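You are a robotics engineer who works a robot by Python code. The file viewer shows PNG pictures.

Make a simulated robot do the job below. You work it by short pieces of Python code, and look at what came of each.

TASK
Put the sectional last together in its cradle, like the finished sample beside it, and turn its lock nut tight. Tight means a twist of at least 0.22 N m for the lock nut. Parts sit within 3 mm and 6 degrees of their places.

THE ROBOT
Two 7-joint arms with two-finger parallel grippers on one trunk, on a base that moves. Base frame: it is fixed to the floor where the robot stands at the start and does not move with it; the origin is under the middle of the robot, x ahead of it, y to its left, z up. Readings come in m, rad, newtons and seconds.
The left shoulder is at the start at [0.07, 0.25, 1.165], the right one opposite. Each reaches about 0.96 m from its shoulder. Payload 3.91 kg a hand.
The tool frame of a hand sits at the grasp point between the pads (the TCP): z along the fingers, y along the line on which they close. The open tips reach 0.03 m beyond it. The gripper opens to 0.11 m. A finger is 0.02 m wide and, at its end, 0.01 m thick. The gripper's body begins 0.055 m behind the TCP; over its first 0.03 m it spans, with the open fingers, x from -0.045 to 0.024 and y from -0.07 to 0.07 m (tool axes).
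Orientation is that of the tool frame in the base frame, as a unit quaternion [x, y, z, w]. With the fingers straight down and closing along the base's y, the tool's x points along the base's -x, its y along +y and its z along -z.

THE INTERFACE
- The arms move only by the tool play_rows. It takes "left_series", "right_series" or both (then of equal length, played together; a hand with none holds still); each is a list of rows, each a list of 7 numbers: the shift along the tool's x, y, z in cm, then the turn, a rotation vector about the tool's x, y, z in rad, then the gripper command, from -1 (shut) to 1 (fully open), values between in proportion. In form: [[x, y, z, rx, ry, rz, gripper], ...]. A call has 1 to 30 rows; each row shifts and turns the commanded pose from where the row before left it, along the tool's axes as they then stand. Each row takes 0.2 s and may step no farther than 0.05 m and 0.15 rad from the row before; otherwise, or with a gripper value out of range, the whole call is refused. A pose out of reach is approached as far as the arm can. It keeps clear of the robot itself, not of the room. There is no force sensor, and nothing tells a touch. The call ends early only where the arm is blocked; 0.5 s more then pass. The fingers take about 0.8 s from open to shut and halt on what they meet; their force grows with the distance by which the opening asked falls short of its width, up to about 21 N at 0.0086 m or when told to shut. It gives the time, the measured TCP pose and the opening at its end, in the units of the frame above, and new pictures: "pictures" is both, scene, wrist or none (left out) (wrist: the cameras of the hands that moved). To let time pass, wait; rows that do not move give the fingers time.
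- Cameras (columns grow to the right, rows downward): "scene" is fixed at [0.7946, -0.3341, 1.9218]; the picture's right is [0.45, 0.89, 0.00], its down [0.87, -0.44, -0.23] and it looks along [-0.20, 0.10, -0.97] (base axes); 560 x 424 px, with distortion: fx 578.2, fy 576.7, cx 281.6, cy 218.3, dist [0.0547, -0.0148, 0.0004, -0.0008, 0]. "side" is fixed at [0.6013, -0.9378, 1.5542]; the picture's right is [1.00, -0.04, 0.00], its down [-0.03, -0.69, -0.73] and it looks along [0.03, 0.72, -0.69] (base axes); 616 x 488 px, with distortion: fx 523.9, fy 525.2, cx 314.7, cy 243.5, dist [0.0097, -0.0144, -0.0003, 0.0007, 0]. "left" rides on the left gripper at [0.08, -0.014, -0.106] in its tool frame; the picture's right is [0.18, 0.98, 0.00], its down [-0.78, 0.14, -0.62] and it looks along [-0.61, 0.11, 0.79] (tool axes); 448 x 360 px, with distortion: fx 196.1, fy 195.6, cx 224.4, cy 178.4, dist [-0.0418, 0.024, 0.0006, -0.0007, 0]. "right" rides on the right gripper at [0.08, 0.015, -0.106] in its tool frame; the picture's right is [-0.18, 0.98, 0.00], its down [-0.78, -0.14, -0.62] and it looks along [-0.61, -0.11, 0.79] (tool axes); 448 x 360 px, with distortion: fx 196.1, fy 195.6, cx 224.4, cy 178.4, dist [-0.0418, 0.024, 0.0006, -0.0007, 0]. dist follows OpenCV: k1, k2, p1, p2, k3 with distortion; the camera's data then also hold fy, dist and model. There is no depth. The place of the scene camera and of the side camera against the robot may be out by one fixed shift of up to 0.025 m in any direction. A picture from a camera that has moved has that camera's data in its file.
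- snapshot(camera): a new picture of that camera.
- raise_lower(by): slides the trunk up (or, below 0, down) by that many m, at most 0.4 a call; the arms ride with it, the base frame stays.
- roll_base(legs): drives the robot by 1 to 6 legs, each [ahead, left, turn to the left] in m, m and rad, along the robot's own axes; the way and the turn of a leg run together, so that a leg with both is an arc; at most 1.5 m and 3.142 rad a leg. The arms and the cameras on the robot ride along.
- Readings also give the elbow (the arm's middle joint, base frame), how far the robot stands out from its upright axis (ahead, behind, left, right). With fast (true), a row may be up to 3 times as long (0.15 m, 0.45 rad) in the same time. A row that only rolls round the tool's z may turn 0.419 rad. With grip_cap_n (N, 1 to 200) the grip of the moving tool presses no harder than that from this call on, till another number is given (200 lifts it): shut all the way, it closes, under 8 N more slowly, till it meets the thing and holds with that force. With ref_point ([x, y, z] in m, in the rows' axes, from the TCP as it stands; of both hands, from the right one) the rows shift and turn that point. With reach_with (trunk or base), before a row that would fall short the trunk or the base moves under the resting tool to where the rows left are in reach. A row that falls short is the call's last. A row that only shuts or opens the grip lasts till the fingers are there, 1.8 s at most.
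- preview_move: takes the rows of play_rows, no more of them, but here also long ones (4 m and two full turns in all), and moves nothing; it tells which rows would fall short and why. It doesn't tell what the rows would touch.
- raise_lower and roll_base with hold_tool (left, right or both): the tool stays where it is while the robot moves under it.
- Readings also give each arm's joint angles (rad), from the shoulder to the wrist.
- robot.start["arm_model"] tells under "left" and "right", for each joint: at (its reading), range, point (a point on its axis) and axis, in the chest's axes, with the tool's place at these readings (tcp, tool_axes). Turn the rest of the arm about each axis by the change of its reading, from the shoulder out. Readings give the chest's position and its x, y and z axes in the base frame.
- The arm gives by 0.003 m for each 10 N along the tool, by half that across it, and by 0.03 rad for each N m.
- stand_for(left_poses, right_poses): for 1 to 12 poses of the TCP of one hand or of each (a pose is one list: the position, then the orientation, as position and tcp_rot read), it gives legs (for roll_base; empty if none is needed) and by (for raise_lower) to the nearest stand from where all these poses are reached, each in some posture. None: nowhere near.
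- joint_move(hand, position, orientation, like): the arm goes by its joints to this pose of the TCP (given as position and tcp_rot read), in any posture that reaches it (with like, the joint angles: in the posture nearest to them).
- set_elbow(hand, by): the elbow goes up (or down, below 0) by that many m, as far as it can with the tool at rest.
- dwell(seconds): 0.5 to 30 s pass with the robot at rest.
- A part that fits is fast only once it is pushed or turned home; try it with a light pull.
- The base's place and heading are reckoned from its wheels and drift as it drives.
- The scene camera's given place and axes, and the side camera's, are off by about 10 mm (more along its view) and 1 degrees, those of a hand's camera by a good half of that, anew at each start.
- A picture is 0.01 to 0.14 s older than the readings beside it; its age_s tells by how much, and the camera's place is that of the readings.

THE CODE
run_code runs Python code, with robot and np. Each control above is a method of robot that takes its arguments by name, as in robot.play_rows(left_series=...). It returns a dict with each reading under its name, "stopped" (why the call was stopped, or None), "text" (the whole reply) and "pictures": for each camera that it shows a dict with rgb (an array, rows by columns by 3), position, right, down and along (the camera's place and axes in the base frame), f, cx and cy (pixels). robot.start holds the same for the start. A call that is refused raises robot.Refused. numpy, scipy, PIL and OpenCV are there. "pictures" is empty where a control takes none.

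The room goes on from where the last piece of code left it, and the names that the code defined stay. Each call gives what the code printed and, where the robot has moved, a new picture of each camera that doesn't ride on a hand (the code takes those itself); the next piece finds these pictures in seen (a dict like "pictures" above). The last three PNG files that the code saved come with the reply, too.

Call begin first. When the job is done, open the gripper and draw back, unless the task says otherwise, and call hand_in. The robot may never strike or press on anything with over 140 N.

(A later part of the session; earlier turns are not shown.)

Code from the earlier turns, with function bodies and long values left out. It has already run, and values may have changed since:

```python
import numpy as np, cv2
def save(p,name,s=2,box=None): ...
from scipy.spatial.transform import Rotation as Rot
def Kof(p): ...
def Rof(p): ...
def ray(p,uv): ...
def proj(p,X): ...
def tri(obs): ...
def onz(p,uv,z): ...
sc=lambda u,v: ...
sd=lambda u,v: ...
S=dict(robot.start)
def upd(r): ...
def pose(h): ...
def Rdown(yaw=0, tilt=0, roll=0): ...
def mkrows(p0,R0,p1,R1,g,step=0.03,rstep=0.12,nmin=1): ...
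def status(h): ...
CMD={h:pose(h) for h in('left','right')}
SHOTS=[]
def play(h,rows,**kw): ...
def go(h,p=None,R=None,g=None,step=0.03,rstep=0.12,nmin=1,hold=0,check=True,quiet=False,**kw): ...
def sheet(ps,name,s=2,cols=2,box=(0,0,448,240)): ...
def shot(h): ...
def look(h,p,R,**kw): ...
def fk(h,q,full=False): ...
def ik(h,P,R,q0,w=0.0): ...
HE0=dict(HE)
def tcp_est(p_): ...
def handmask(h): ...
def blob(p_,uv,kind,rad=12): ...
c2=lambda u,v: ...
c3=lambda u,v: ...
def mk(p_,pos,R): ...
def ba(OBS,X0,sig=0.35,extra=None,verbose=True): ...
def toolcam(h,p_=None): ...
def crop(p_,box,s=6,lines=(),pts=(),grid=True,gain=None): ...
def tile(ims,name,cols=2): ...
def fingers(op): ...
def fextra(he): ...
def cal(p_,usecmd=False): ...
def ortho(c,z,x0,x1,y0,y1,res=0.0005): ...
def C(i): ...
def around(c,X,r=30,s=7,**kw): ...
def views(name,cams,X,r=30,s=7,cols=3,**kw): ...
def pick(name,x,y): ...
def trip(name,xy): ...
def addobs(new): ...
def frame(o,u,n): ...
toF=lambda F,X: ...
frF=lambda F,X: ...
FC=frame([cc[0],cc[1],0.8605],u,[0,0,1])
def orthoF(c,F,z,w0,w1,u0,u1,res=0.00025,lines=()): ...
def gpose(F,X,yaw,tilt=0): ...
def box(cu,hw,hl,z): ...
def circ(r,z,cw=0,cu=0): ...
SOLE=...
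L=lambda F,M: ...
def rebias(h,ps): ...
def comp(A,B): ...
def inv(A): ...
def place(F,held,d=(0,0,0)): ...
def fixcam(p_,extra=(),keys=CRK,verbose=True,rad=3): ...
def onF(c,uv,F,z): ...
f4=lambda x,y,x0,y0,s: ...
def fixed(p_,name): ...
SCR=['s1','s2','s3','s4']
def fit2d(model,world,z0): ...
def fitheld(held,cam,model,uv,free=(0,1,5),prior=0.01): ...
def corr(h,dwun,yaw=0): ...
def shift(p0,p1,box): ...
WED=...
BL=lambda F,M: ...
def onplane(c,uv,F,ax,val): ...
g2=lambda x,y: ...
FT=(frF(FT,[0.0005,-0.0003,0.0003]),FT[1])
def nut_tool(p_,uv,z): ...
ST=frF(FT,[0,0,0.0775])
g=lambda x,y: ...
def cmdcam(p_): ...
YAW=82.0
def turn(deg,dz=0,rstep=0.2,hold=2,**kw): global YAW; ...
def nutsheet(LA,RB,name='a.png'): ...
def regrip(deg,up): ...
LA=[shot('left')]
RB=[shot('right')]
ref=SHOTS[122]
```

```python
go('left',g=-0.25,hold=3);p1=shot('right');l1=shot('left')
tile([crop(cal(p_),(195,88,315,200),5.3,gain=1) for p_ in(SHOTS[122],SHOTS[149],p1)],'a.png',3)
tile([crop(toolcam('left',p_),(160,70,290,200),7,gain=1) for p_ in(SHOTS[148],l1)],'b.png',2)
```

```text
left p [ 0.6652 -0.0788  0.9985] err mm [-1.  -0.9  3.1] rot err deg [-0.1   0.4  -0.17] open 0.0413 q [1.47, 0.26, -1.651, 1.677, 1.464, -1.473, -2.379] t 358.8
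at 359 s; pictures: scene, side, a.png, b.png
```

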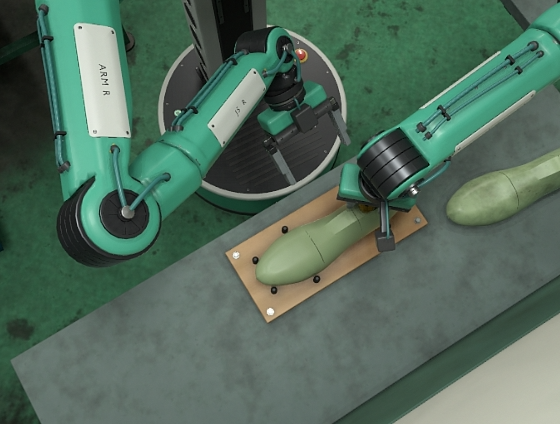

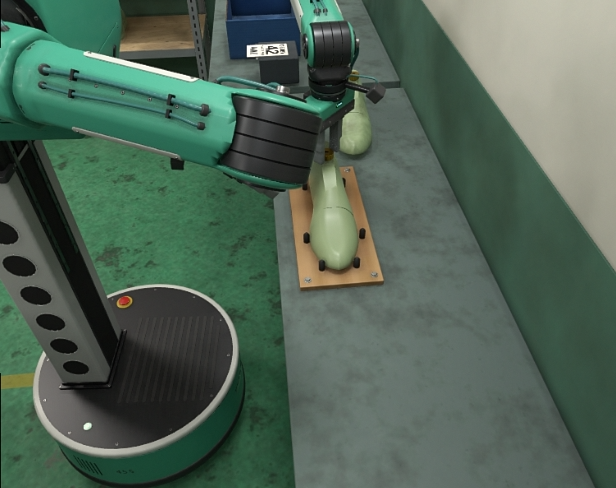

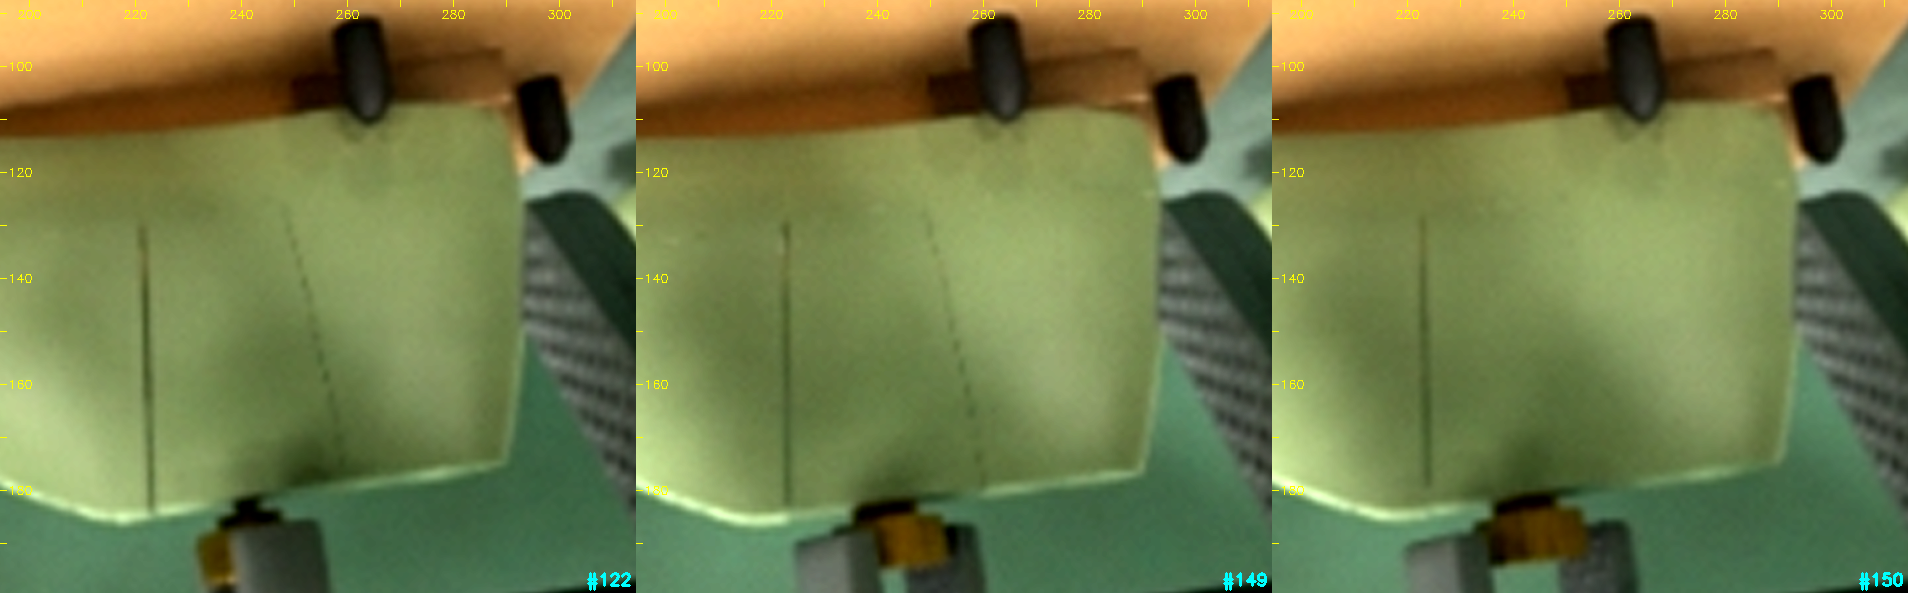

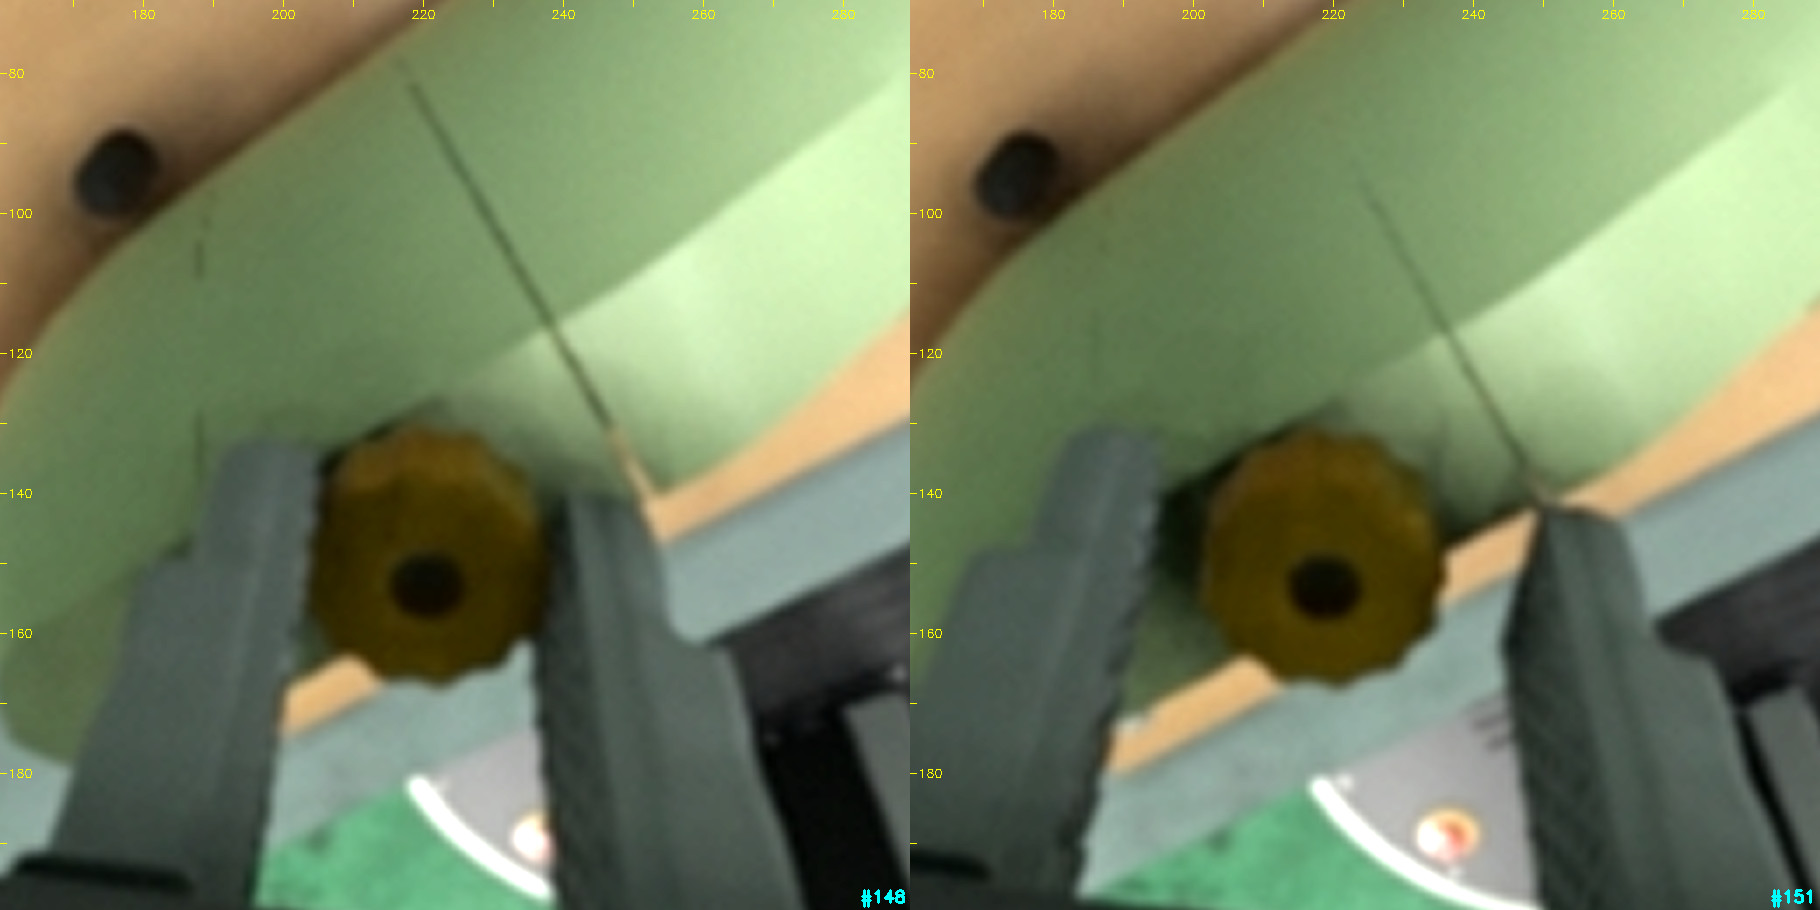

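```python
corr('left',[0,0,2.8],0)
turn(-300,rstep=0.3)
go('left',[ST[0],ST[1],0.9950],None,step=0.002,hold=2)
l1=shot('left');p1=shot('right')
tile([crop(cal(p1),(214,168,270,210),12,gain=1),crop(toolcam('left',l1),(190,120,250,180),12,[(l,(0,0,255)) for l in [circ(.014,.0200),circ(.004,.0200)]],gain=1)],'a.png',2)
```

```text
left p [ 0.6653 -0.0789  0.9987] err mm [-0.9 -1.   0.5] rot err deg [0.11 0.4  0.46] open 0.0413 q [1.222, 0.243, -1.358, 1.674, 1.246, -1.724, 2.806] t 362.9
left p [ 0.6664 -0.0791  0.9955] err mm [ 0.2 -1.2  0.5] rot err deg [0.03 0.48 0.13] open 0.0413 q [1.218, 0.243, -1.361, 1.672, 1.241, -1.721, 2.801] t 363.8
at 364 s; pictures: scene, side, a.png
```

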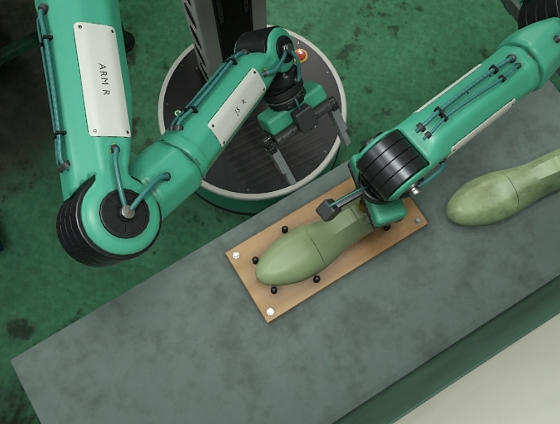

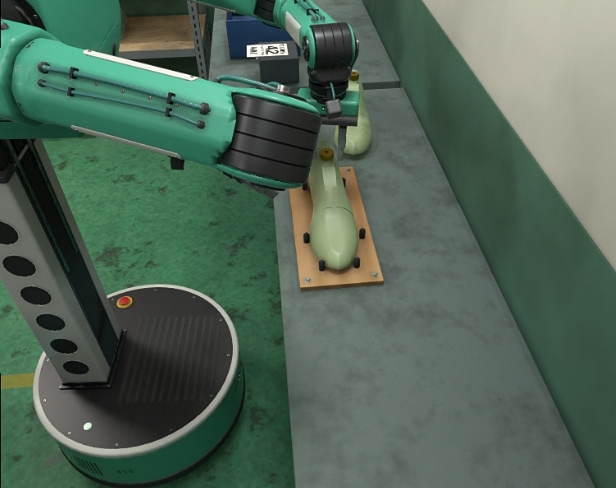

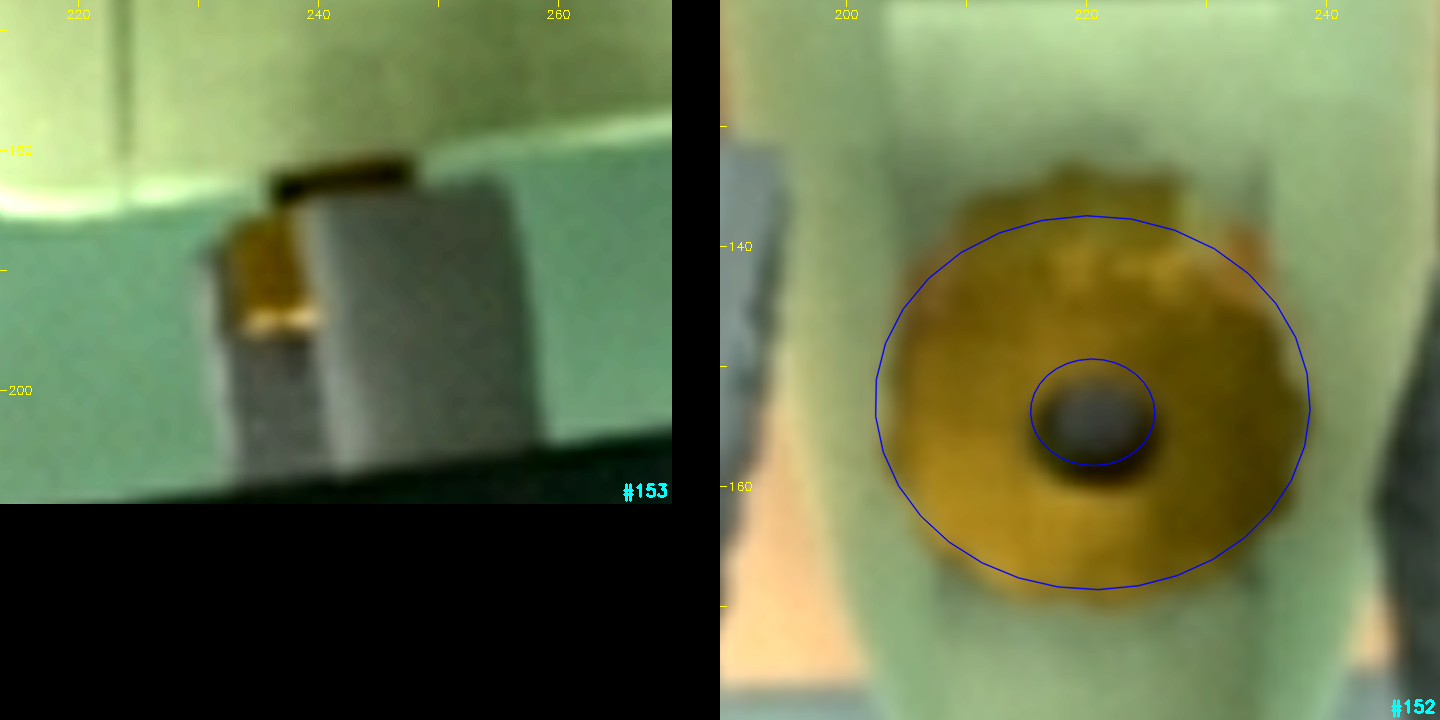

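```python
go('left',CMD['left'][0]+FT[1].apply([-0.0003,0.0012,0]),None,hold=1)
def lag(p_):
    Rc=p_['cmd'][1];R1=Rot.from_matrix(Rof(p_))*HE0['left'][1].inv()
    return np.round([np.degrees((R*Rc.inv()).as_rotvec()[2]) for R in(R1,p_['tcp'][1])],2)
f0=shot('left');print('free',lag(f0))
go('left',g=-1,hold=2)
go('left',CMD['left'][0]+[0,0,-0.002],None,hold=2)
LA=[shot('left')];RB=[shot('right')];print('held',lag(LA[0]))
for i in range(3):
    turn(20,rstep=0.07);LA.append(shot('left'));RB.append(shot('right'));print('lag',lag(LA[-1]))
nutsheet(LA,RB)
```

```text
left p [ 0.6648 -0.0777  0.9968] err mm [-1.  -0.9  1.8] rot err deg [0.03 0.48 0.13] open 0.0413 q [1.218, 0.246, -1.36, 1.676, 1.241, -1.721, 2.801] t 364.3
free [0.07 0.13]
left p [ 0.6657 -0.0794  0.9944] err mm [-0.1 -2.6 -0.6] rot err deg [-0.16  0.01 -0.03] open 0.0265 q [1.216, 0.248, -1.36, 1.679, 1.237, -1.717, 2.801] t 365.3
left p [ 0.6657 -0.0794  0.9944] err mm [-0.1 -2.6  1.4] rot err deg [-0.16  0.01 -0.03] open 0.0265 q [1.216, 0.248, -1.36, 1.681, 1.236, -1.717, 2.803] t 366.0
held [-0.06 -0.03]
left p [ 0.6655 -0.0793  0.9944] err mm [-0.3 -2.5  1.4] rot err deg [-0.26 -0.02  0.01] open 0.0265 q [1.246, 0.255, -1.396, 1.679, 1.265, -1.684, 2.461] t 367.5
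lag [0.01 0.01]
left p [ 0.6652 -0.0792  0.9943] err mm [-0.6 -2.4  1.3] rot err deg [-0.11 -0.04  0.09] open 0.0265 q [1.265, 0.257, -1.419, 1.681, 1.281, -1.667, 2.121] t 369.0
lag [0.14 0.09]
left p [ 0.6653 -0.077   0.9948] err mm [-0.5 -0.2  1.8] rot err deg [-0.34 -0.07  0.15] open 0.0265 q [1.295, 0.264, -1.452, 1.684, 1.307, -1.639, 1.784] t 370.5
lag [0.18 0.15]
at 371 s; pictures: scene, side, a.png
```

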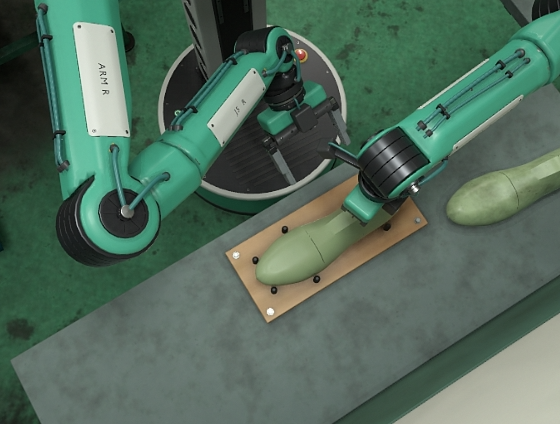

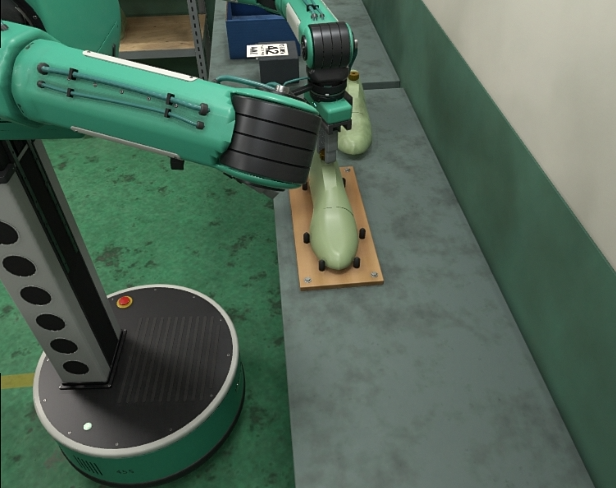

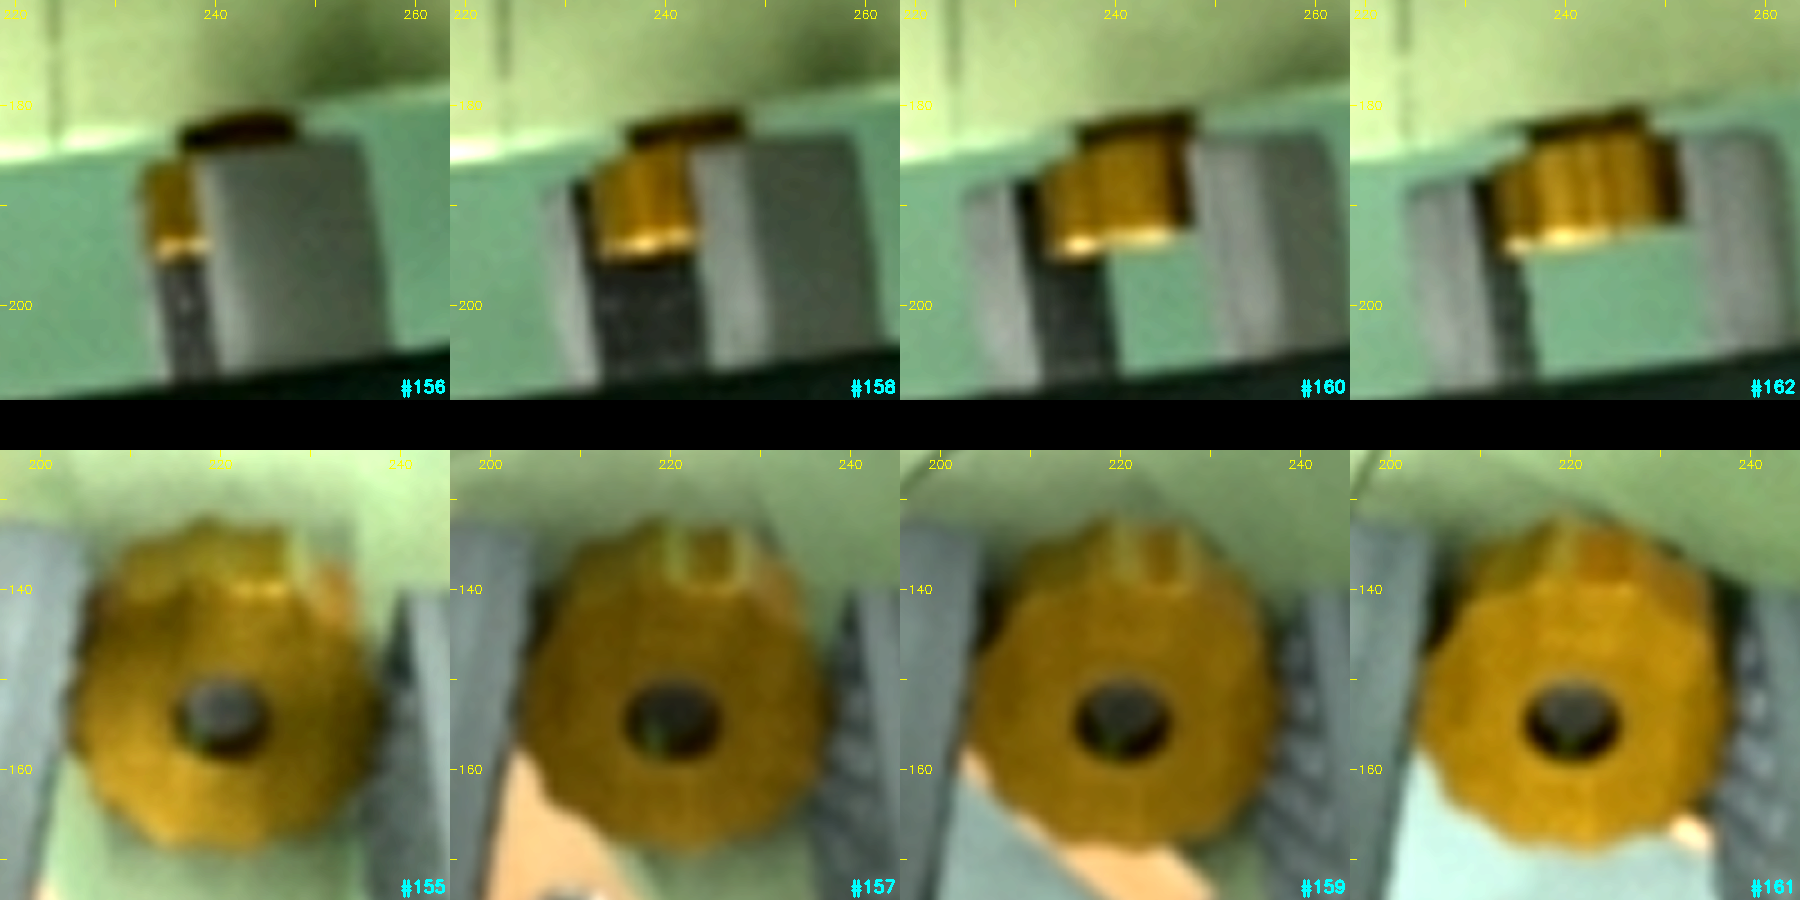

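```python
LA=[];RB=[]
for i in range(4):
    turn(20,rstep=0.07);LA.append(shot('left'));RB.append(shot('right'));lg=lag(LA[-1]);print('lag',lg)
    if lg.mean()>0.6 or S['left_opening']>0.0270: break
nutsheet(LA,RB)
```

```text
left p [ 0.6652 -0.0768  0.9947] err mm [-0.6 -0.   1.7] rot err deg [-0.12  0.11  0.06] open 0.0265 q [1.311, 0.264, -1.471, 1.682, 1.321, -1.625, 1.435] t 372.0
lag [0.01 0.06]
left p [ 0.6654 -0.0765  0.9946] err mm [-0.4  0.3  1.6] rot err deg [-0.21  0.15 -0.19] open 0.0265 q [1.34, 0.265, -1.503, 1.681, 1.351, -1.599, 1.089] t 373.5
lag [-0.07 -0.19]
left p [ 0.6649 -0.0767  0.9963] err mm [-0.9  0.1  3.3] rot err deg [-0.14  0.29 -0.07] open 0.0265 q [1.353, 0.265, -1.517, 1.679, 1.363, -1.587, 0.742] t 375.0
lag [-0.07 -0.07]
left p [ 0.6652 -0.0765  0.9962] err mm [-0.6  0.3  3.2] rot err deg [0.02 0.51 0.26] open 0.0265 q [1.368, 0.265, -1.541, 1.677, 1.379, -1.566, 0.401] t 376.5
lag [0.29 0.26]
at 377 s; pictures: scene, side, a.png
```

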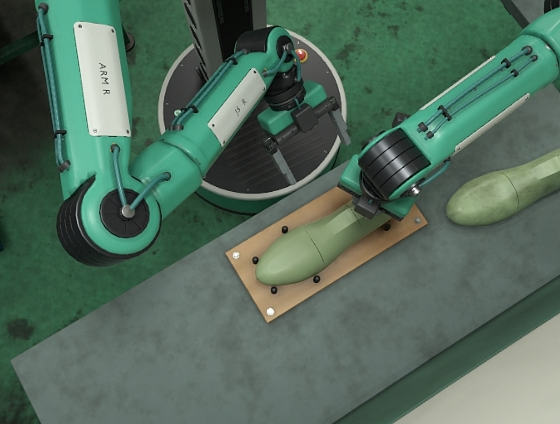

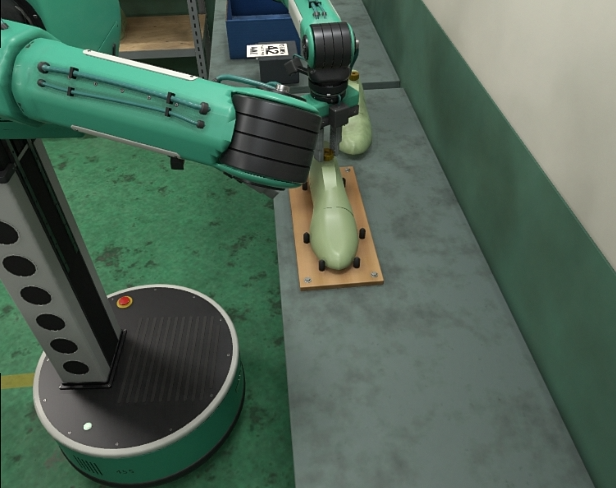

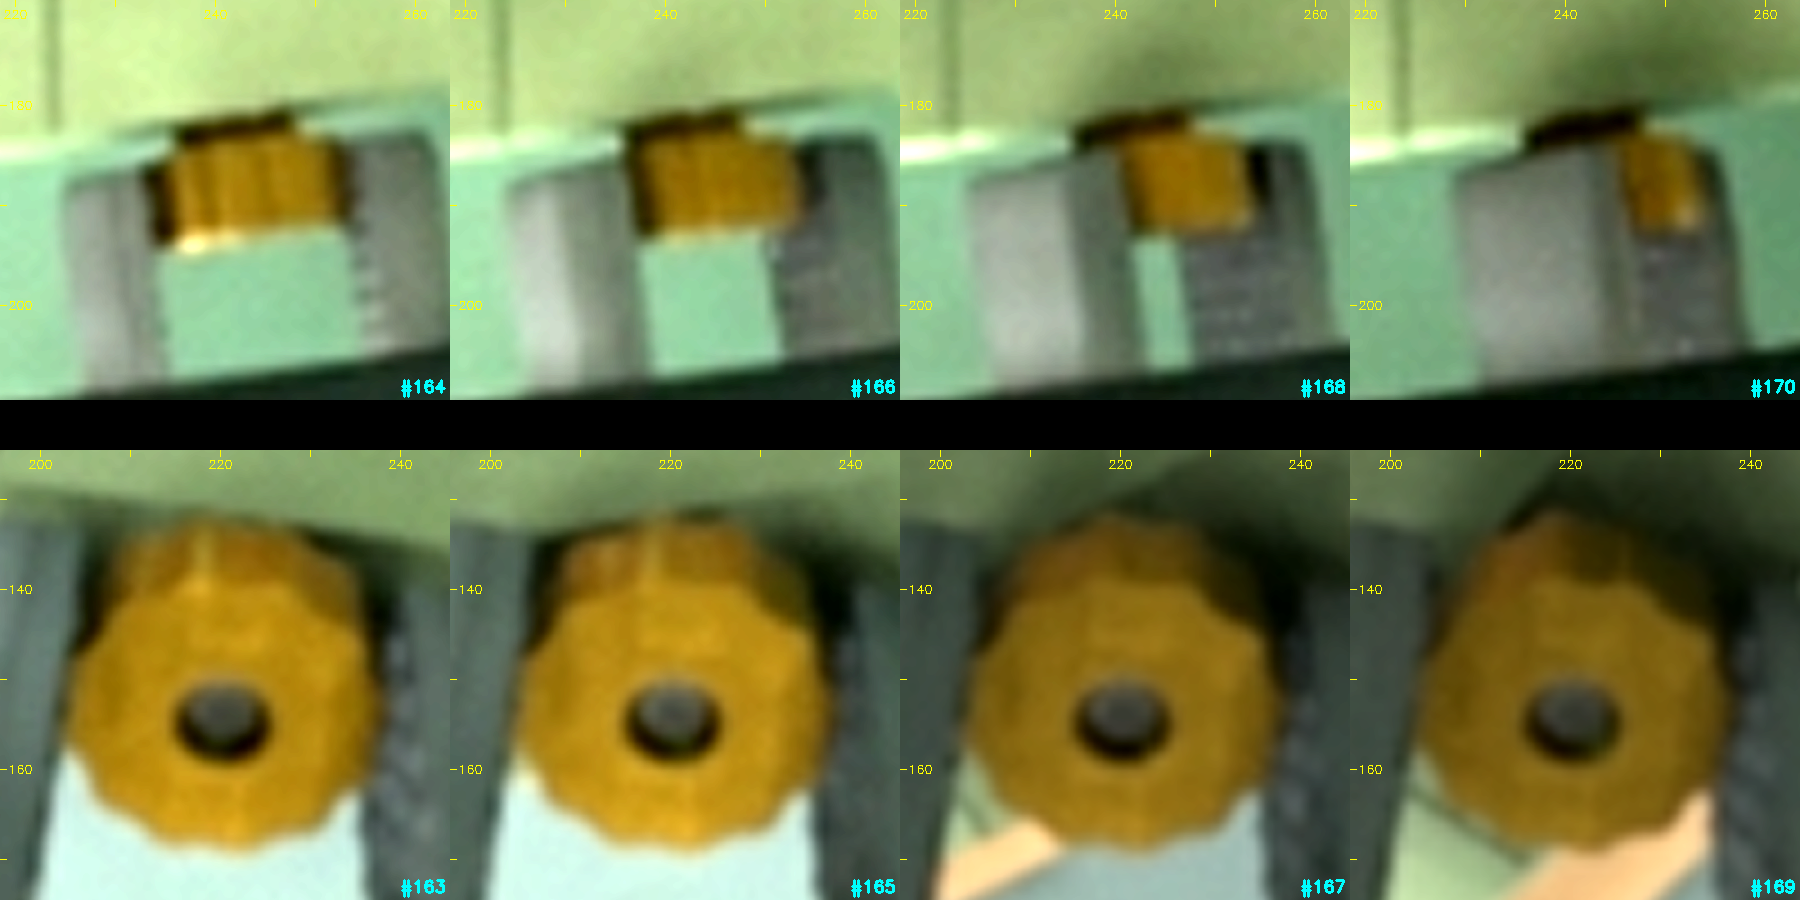

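```python
LA=[];RB=[]
for i in range(4):
    turn(20,rstep=0.07);LA.append(shot('left'));RB.append(shot('right'));lg=lag(LA[-1]);print('lag',lg)
    if lg.mean()>0.7 or S['left_opening']>0.0270: break
nutsheet(LA,RB)
```

```text
left p [ 0.6653 -0.0765  0.9961] err mm [-0.5  0.3  3.1] rot err deg [0.16 0.02 0.34] open 0.0265 q [1.379, 0.265, -1.557, 1.679, 1.381, -1.555, 0.058] t 378.0
lag [0.35 0.34]
left p [ 0.6649 -0.077   0.9951] err mm [-0.9 -0.2  2.1] rot err deg [0.26 0.23 0.3 ] open 0.0265 q [1.403, 0.265, -1.581, 1.677, 1.403, -1.538, -0.288] t 379.5
lag [0.3 0.3]
left p [ 0.6651 -0.0771  0.995 ] err mm [-0.7 -0.3  2. ] rot err deg [0.14 0.22 0.26] open 0.0265 q [1.41, 0.265, -1.592, 1.679, 1.408, -1.527, -0.637] t 381.0
lag [0.33 0.26]
left p [ 0.6653 -0.0772  0.9949] err mm [-0.5 -0.4  1.9] rot err deg [-0.15  0.07  0.31] open 0.0265 q [1.424, 0.267, -1.611, 1.679, 1.417, -1.504, -0.981] t 382.7
lag [0.37 0.31]
at 383 s; pictures: scene, side, a.png
```

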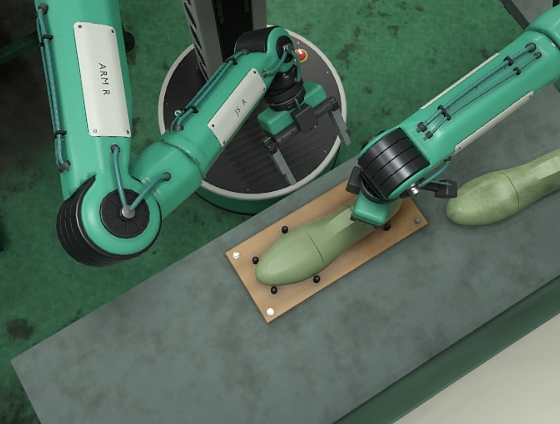

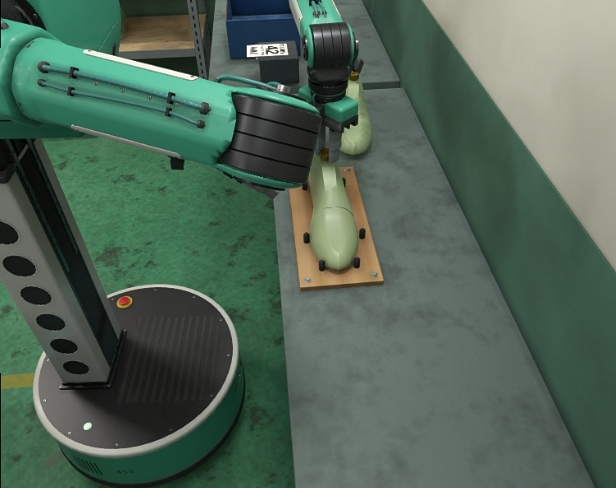

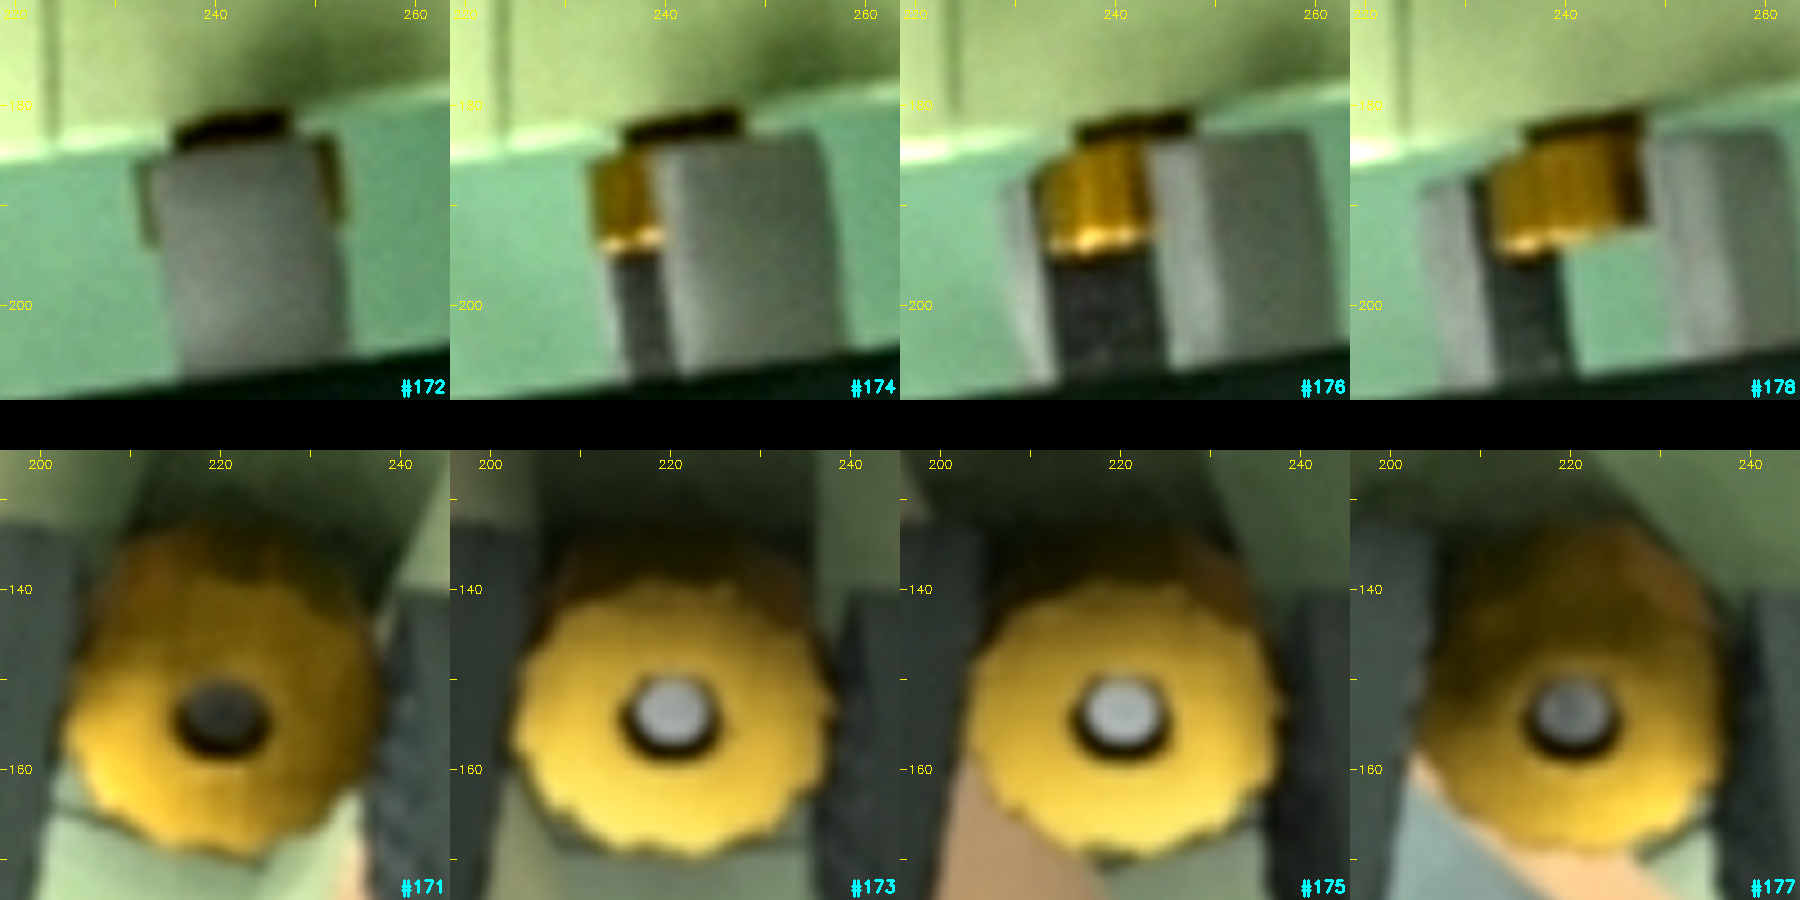

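```python
LA=[];RB=[]
for i in range(4):
    turn(12,rstep=0.06);LA.append(shot('left'));RB.append(shot('right'));lg=lag(LA[-1]);print('lag',lg)
    if lg.mean()>0.7 or S['left_opening']>0.0270: break
nutsheet(LA,RB)
```

```text
left p [ 0.6652 -0.0775  0.9949] err mm [-0.6 -0.7  1.9] rot err deg [ 0.17 -0.19  0.74] open 0.0265 q [1.429, 0.264, -1.618, 1.677, 1.419, -1.503, -1.183] t 384.0
lag [0.6  0.74]
left p [ 0.6657 -0.0769  0.9939] err mm [-0.1 -0.1  0.9] rot err deg [-0.1  -0.13  0.53] open 0.0265 q [1.433, 0.265, -1.623, 1.679, 1.422, -1.497, -1.393] t 385.3
lag [0.53 0.53]
left p [ 0.6652 -0.0771  0.9936] err mm [-0.6 -0.3  0.6] rot err deg [0.   0.   0.42] open 0.027 q [1.456, 0.264, -1.644, 1.682, 1.443, -1.482, -1.602] t 386.8
lag [0.4  0.42]
left p [ 0.6654 -0.0775  0.9939] err mm [-0.4 -0.7  0.9] rot err deg [-0.23  0.01  0.04] open 0.027 q [1.457, 0.265, -1.648, 1.684, 1.447, -1.477, -1.819] t 388.1
lag [-0.06  0.04]
at 388 s; pictures: scene, side, a.png
```

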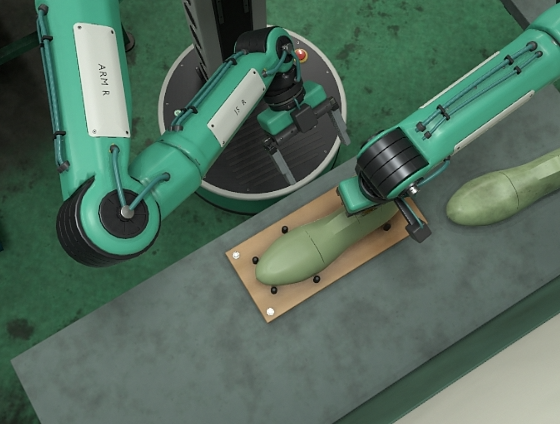

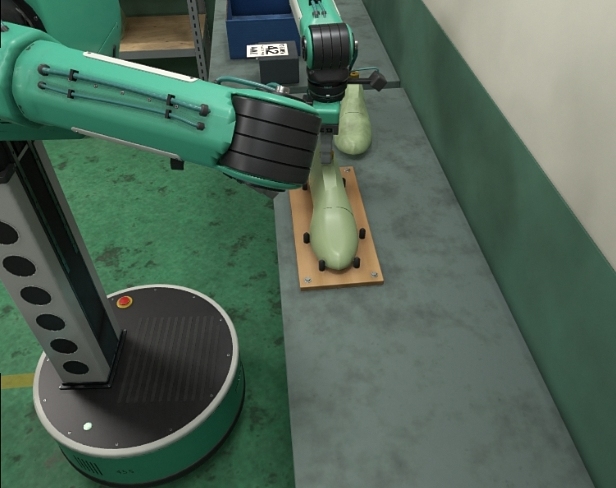

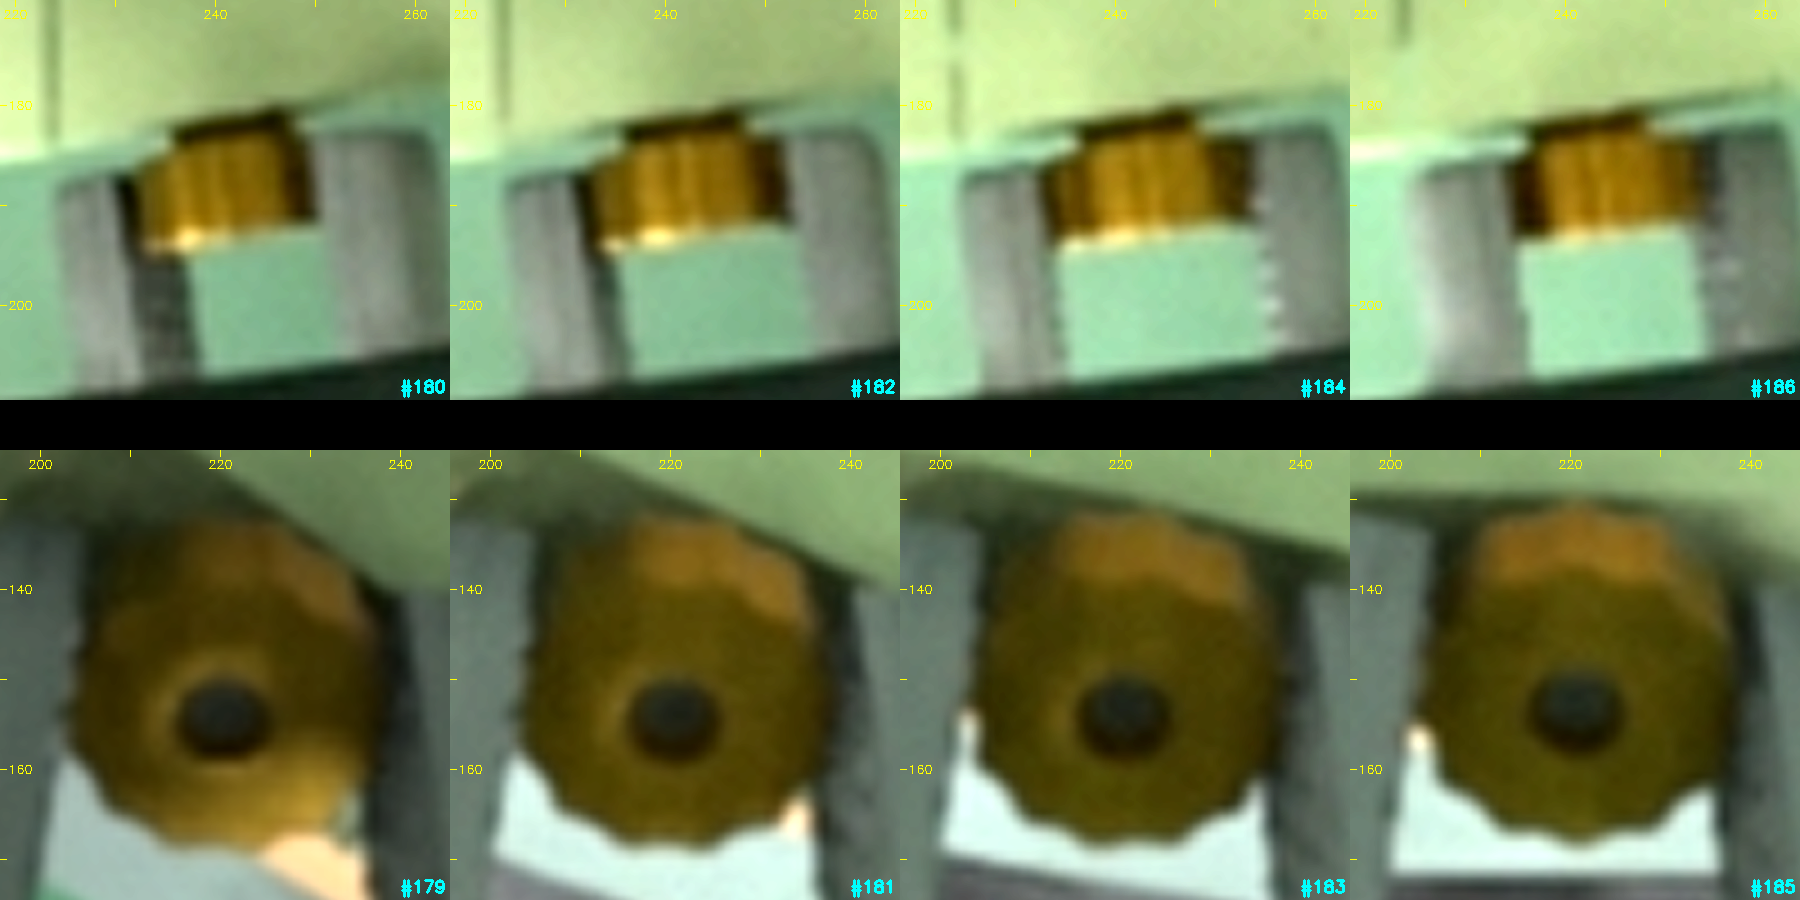

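```python
import io,contextlib
def qturn(d):
    with contextlib.redirect_stdout(io.StringIO()): turn(d,rstep=0.05)
    p_=shot('left');return p_
held=[]
for i in range(9):
    p_=qturn(4);held.append(p_);print('held',round(YAW),lag(p_),S['left_opening'],S['left_position'][2])
tile([crop(toolcam('left',p_),(196,125,246,175),7,gain=1) for p_ in held],'a.png',5)
```

```text
held -190 [0.11 0.24] 0.0269 0.9938
held -194 [0.38 0.33] 0.0266 0.9948
held -198 [0.81 0.75] 0.0266 0.9948
held -202 [0.78 0.68] 0.0266 0.9948
held -206 [0.54 0.57] 0.0266 0.9947
held -210 [0.42 0.34] 0.0268 0.9947
held -214 [0.47 0.28] 0.0272 0.9946
held -218 [0.47 0.44] 0.0272 0.9946
held -222 [0.31 0.16] 0.0272 0.9932
at 396 s; pictures: scene, side, a.png
```

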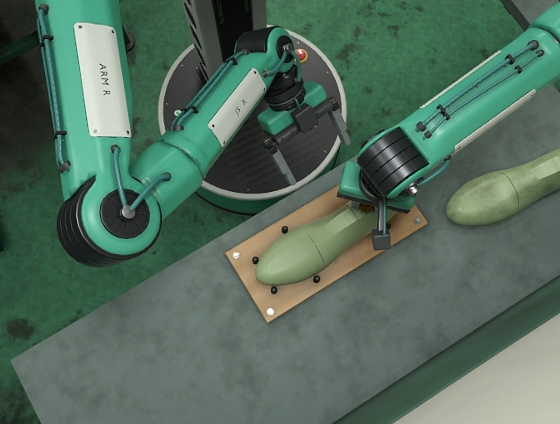

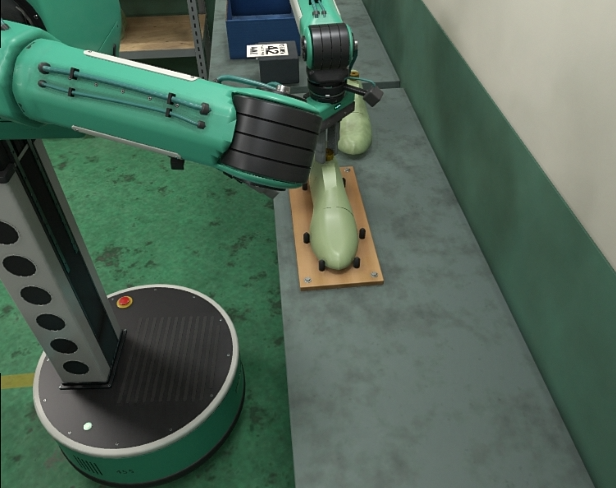

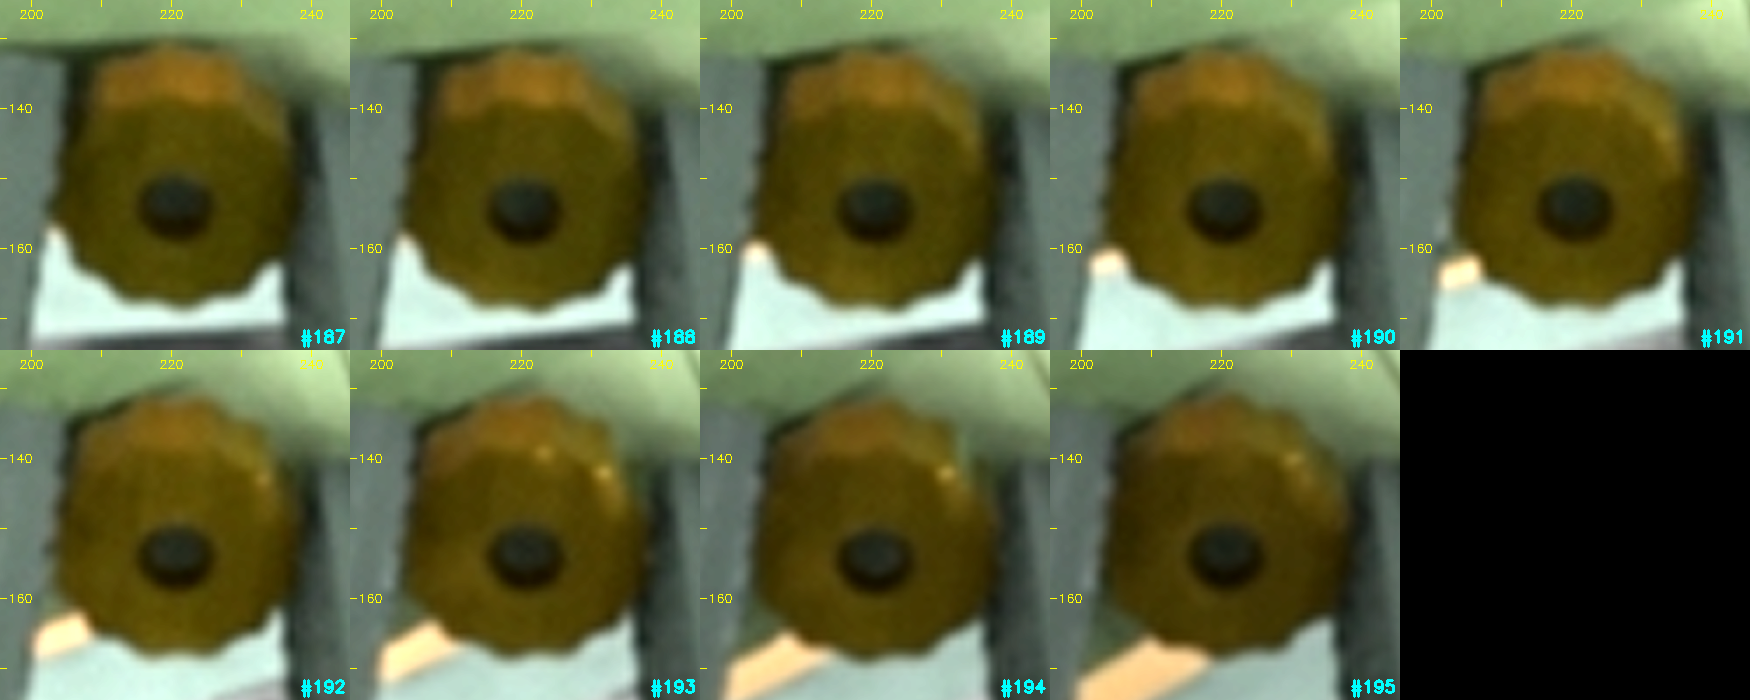

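```python
go('left',CMD['left'][0]+[0,0,0.002],None,hold=1,quiet=True)
go('left',g=-0.2,hold=2)
qturn(-44);base=[]
for i in range(9):
    p_=qturn(4);base.append(lag(p_).mean());print('open',round(YAW),lag(p_))
b0=np.mean(base[1:]);pk=np.mean([lag(p_).mean() for p_ in held[2:4]])
print('baseline',b0,'peak',pk,'twist Nm',np.radians(pk-b0)/0.03)
```

```text
left p [ 0.6655 -0.0767  0.9963] err mm [-0.3  0.1  1.3] rot err deg [-0.11  0.04  0.06] open 0.0439 q [1.471, 0.265, -1.667, 1.684, 1.459, -1.459, -2.443] t 398.8
open -182 [-0.19 -0.18]
open -186 [0.18 0.04]
open -190 [0.01 0.02]
open -194 [0.   0.11]
open -198 [-0.13 -0.06]
open -202 [-0.02 -0.01]
open -206 [ 0.12 -0.13]
open -210 [ 0.03 -0.13]
open -214 [-0.12 -0.19]
baseline -0.017500000000000005 peak 0.755 twist Nm 0.4494222823885398
at 411 s; pictures: scene, side
```

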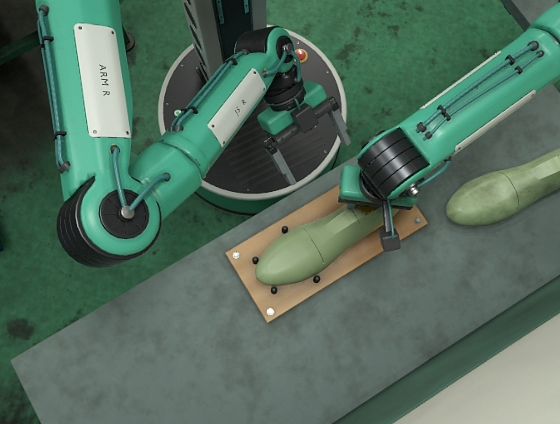

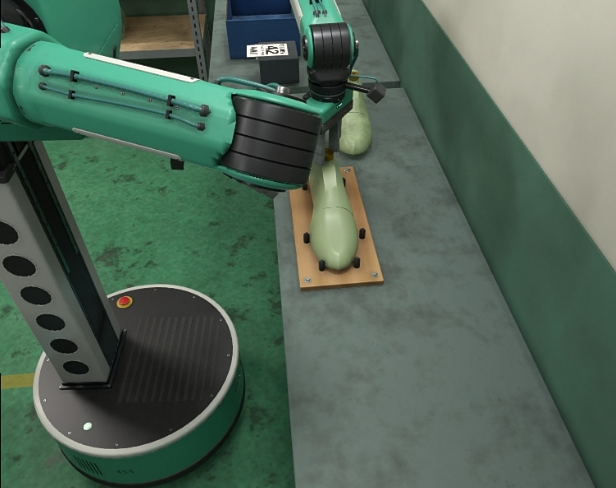

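```python
go('left',g=0.3,hold=1,quiet=True)
go('left',CMD['left'][0]+[0,0,0.07],None,step=0.015)
turn(-214,rstep=0.3)
go('left',[0.62,0.20,1.12],Rdown(0),g=1)
p1=shot('right')
go('right',[0.56,-0.14,1.06],Rdown(5,-15))
V=[look('right',[0.68,-0.13,1.08],Rdown(0,8)),look('right',[0.67,-0.16,1.08],Rdown(-75,10)),look('right',[0.66,-0.12,1.08],Rdown(75,12))]
V=[fixcam(p_,keys=SCR,rad=2) for p_ in V]
F0=(frF(FC,[0,0.0673,0.0351]),FC[1])
LAST=[circ(.014,.078),circ(.004,.078),SOLE[6],WED[0],np.array([[-.004,.063,.064],[0,.0652,.064],[.004,.063,.064]])]
tile([crop(c,(70,0,370,200),3.2,L(F0,LAST)) for c in V],'a.png',2)
tile([crop(cal(p1),(90,70,340,215),6,gain=1)],'b.png',1)
```

```text
left p [ 0.6664 -0.0772  1.0661] err mm [ 0.6 -0.4  1.1] rot err deg [-0.04  0.25 -0.19] open 0.0712 q [1.545, 0.272, -1.59, 1.707, 1.541, -1.546, -2.304] t 413.0
left p [ 0.6658 -0.0785  1.0664] err mm [-0.  -1.7  1.4] rot err deg [-0.23  0.11  0.23] open 0.0712 q [1.501, 0.271, -1.543, 1.702, 1.504, -1.587, 1.431] t 416.1
left p [0.62   0.2018 1.1219] err mm [0.  1.8 1.9] rot err deg [-0.23  0.23  0.11] open 0.11 q [1.518, 0.988, -1.41, 2.107, 1.606, -1.682, 1.121] t 419.2
right p [ 0.5616 -0.1388  1.0612] err mm [1.6 1.2 1.2] rot err deg [0.1  0.17 0.33] open 0.1099 q [1.784, 0.578, -1.852, 2.314, 1.325, -1.351, 1.681] t 420.7
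right p [ 0.6845 -0.1288  1.0796] err mm [ 4.5  1.2 -0.4] rot err deg [0.01 0.02 0.11] open 0.1099 q [1.726, 0.48, -1.766, 1.724, 1.817, -1.473, 1.204] t 422.5
right p [ 0.671  -0.1592  1.0813] err mm [1.  0.8 1.3] rot err deg [ 0.03  0.25 -0.05] open 0.1099 q [1.784, 0.642, -1.838, 1.88, 1.799, -1.248, 2.487] t 425.4
right p [ 0.6619 -0.1189  1.0802] err mm [1.9 1.1 0.2] rot err deg [ 0.11 -0.2   0.07] open 0.1099 q [1.71, 0.396, -1.742, 1.784, 1.681, -1.635, 0.059] t 430.5
# 207 d [-0.3  0.6  0.2  0.3  0.1  0. ] {'s1': [0.0, -0.0], 's3': [0.1, 0.0], 's4': [0.0, -0.1]} true-cmd mm [ 3.   2.  -0.6]
# 208 d [ 0.8  0.6 -0.5  0.3 -0.3  0.1] {'s1': [0.2, -0.1], 's2': [-0.0, -0.0]} true-cmd mm [1.3 1.5 0.7]
# 209 d [-1.1 -0.5 -0.  -0.2  0.4 -0.4] {'s2': [0.0, -0.1], 's3': [0.0, -0.3], 's4': [0.0, 0.2]} true-cmd mm [1.4 0.8 0.5]
at 431 s; pictures: scene, side, a.png, b.png
```

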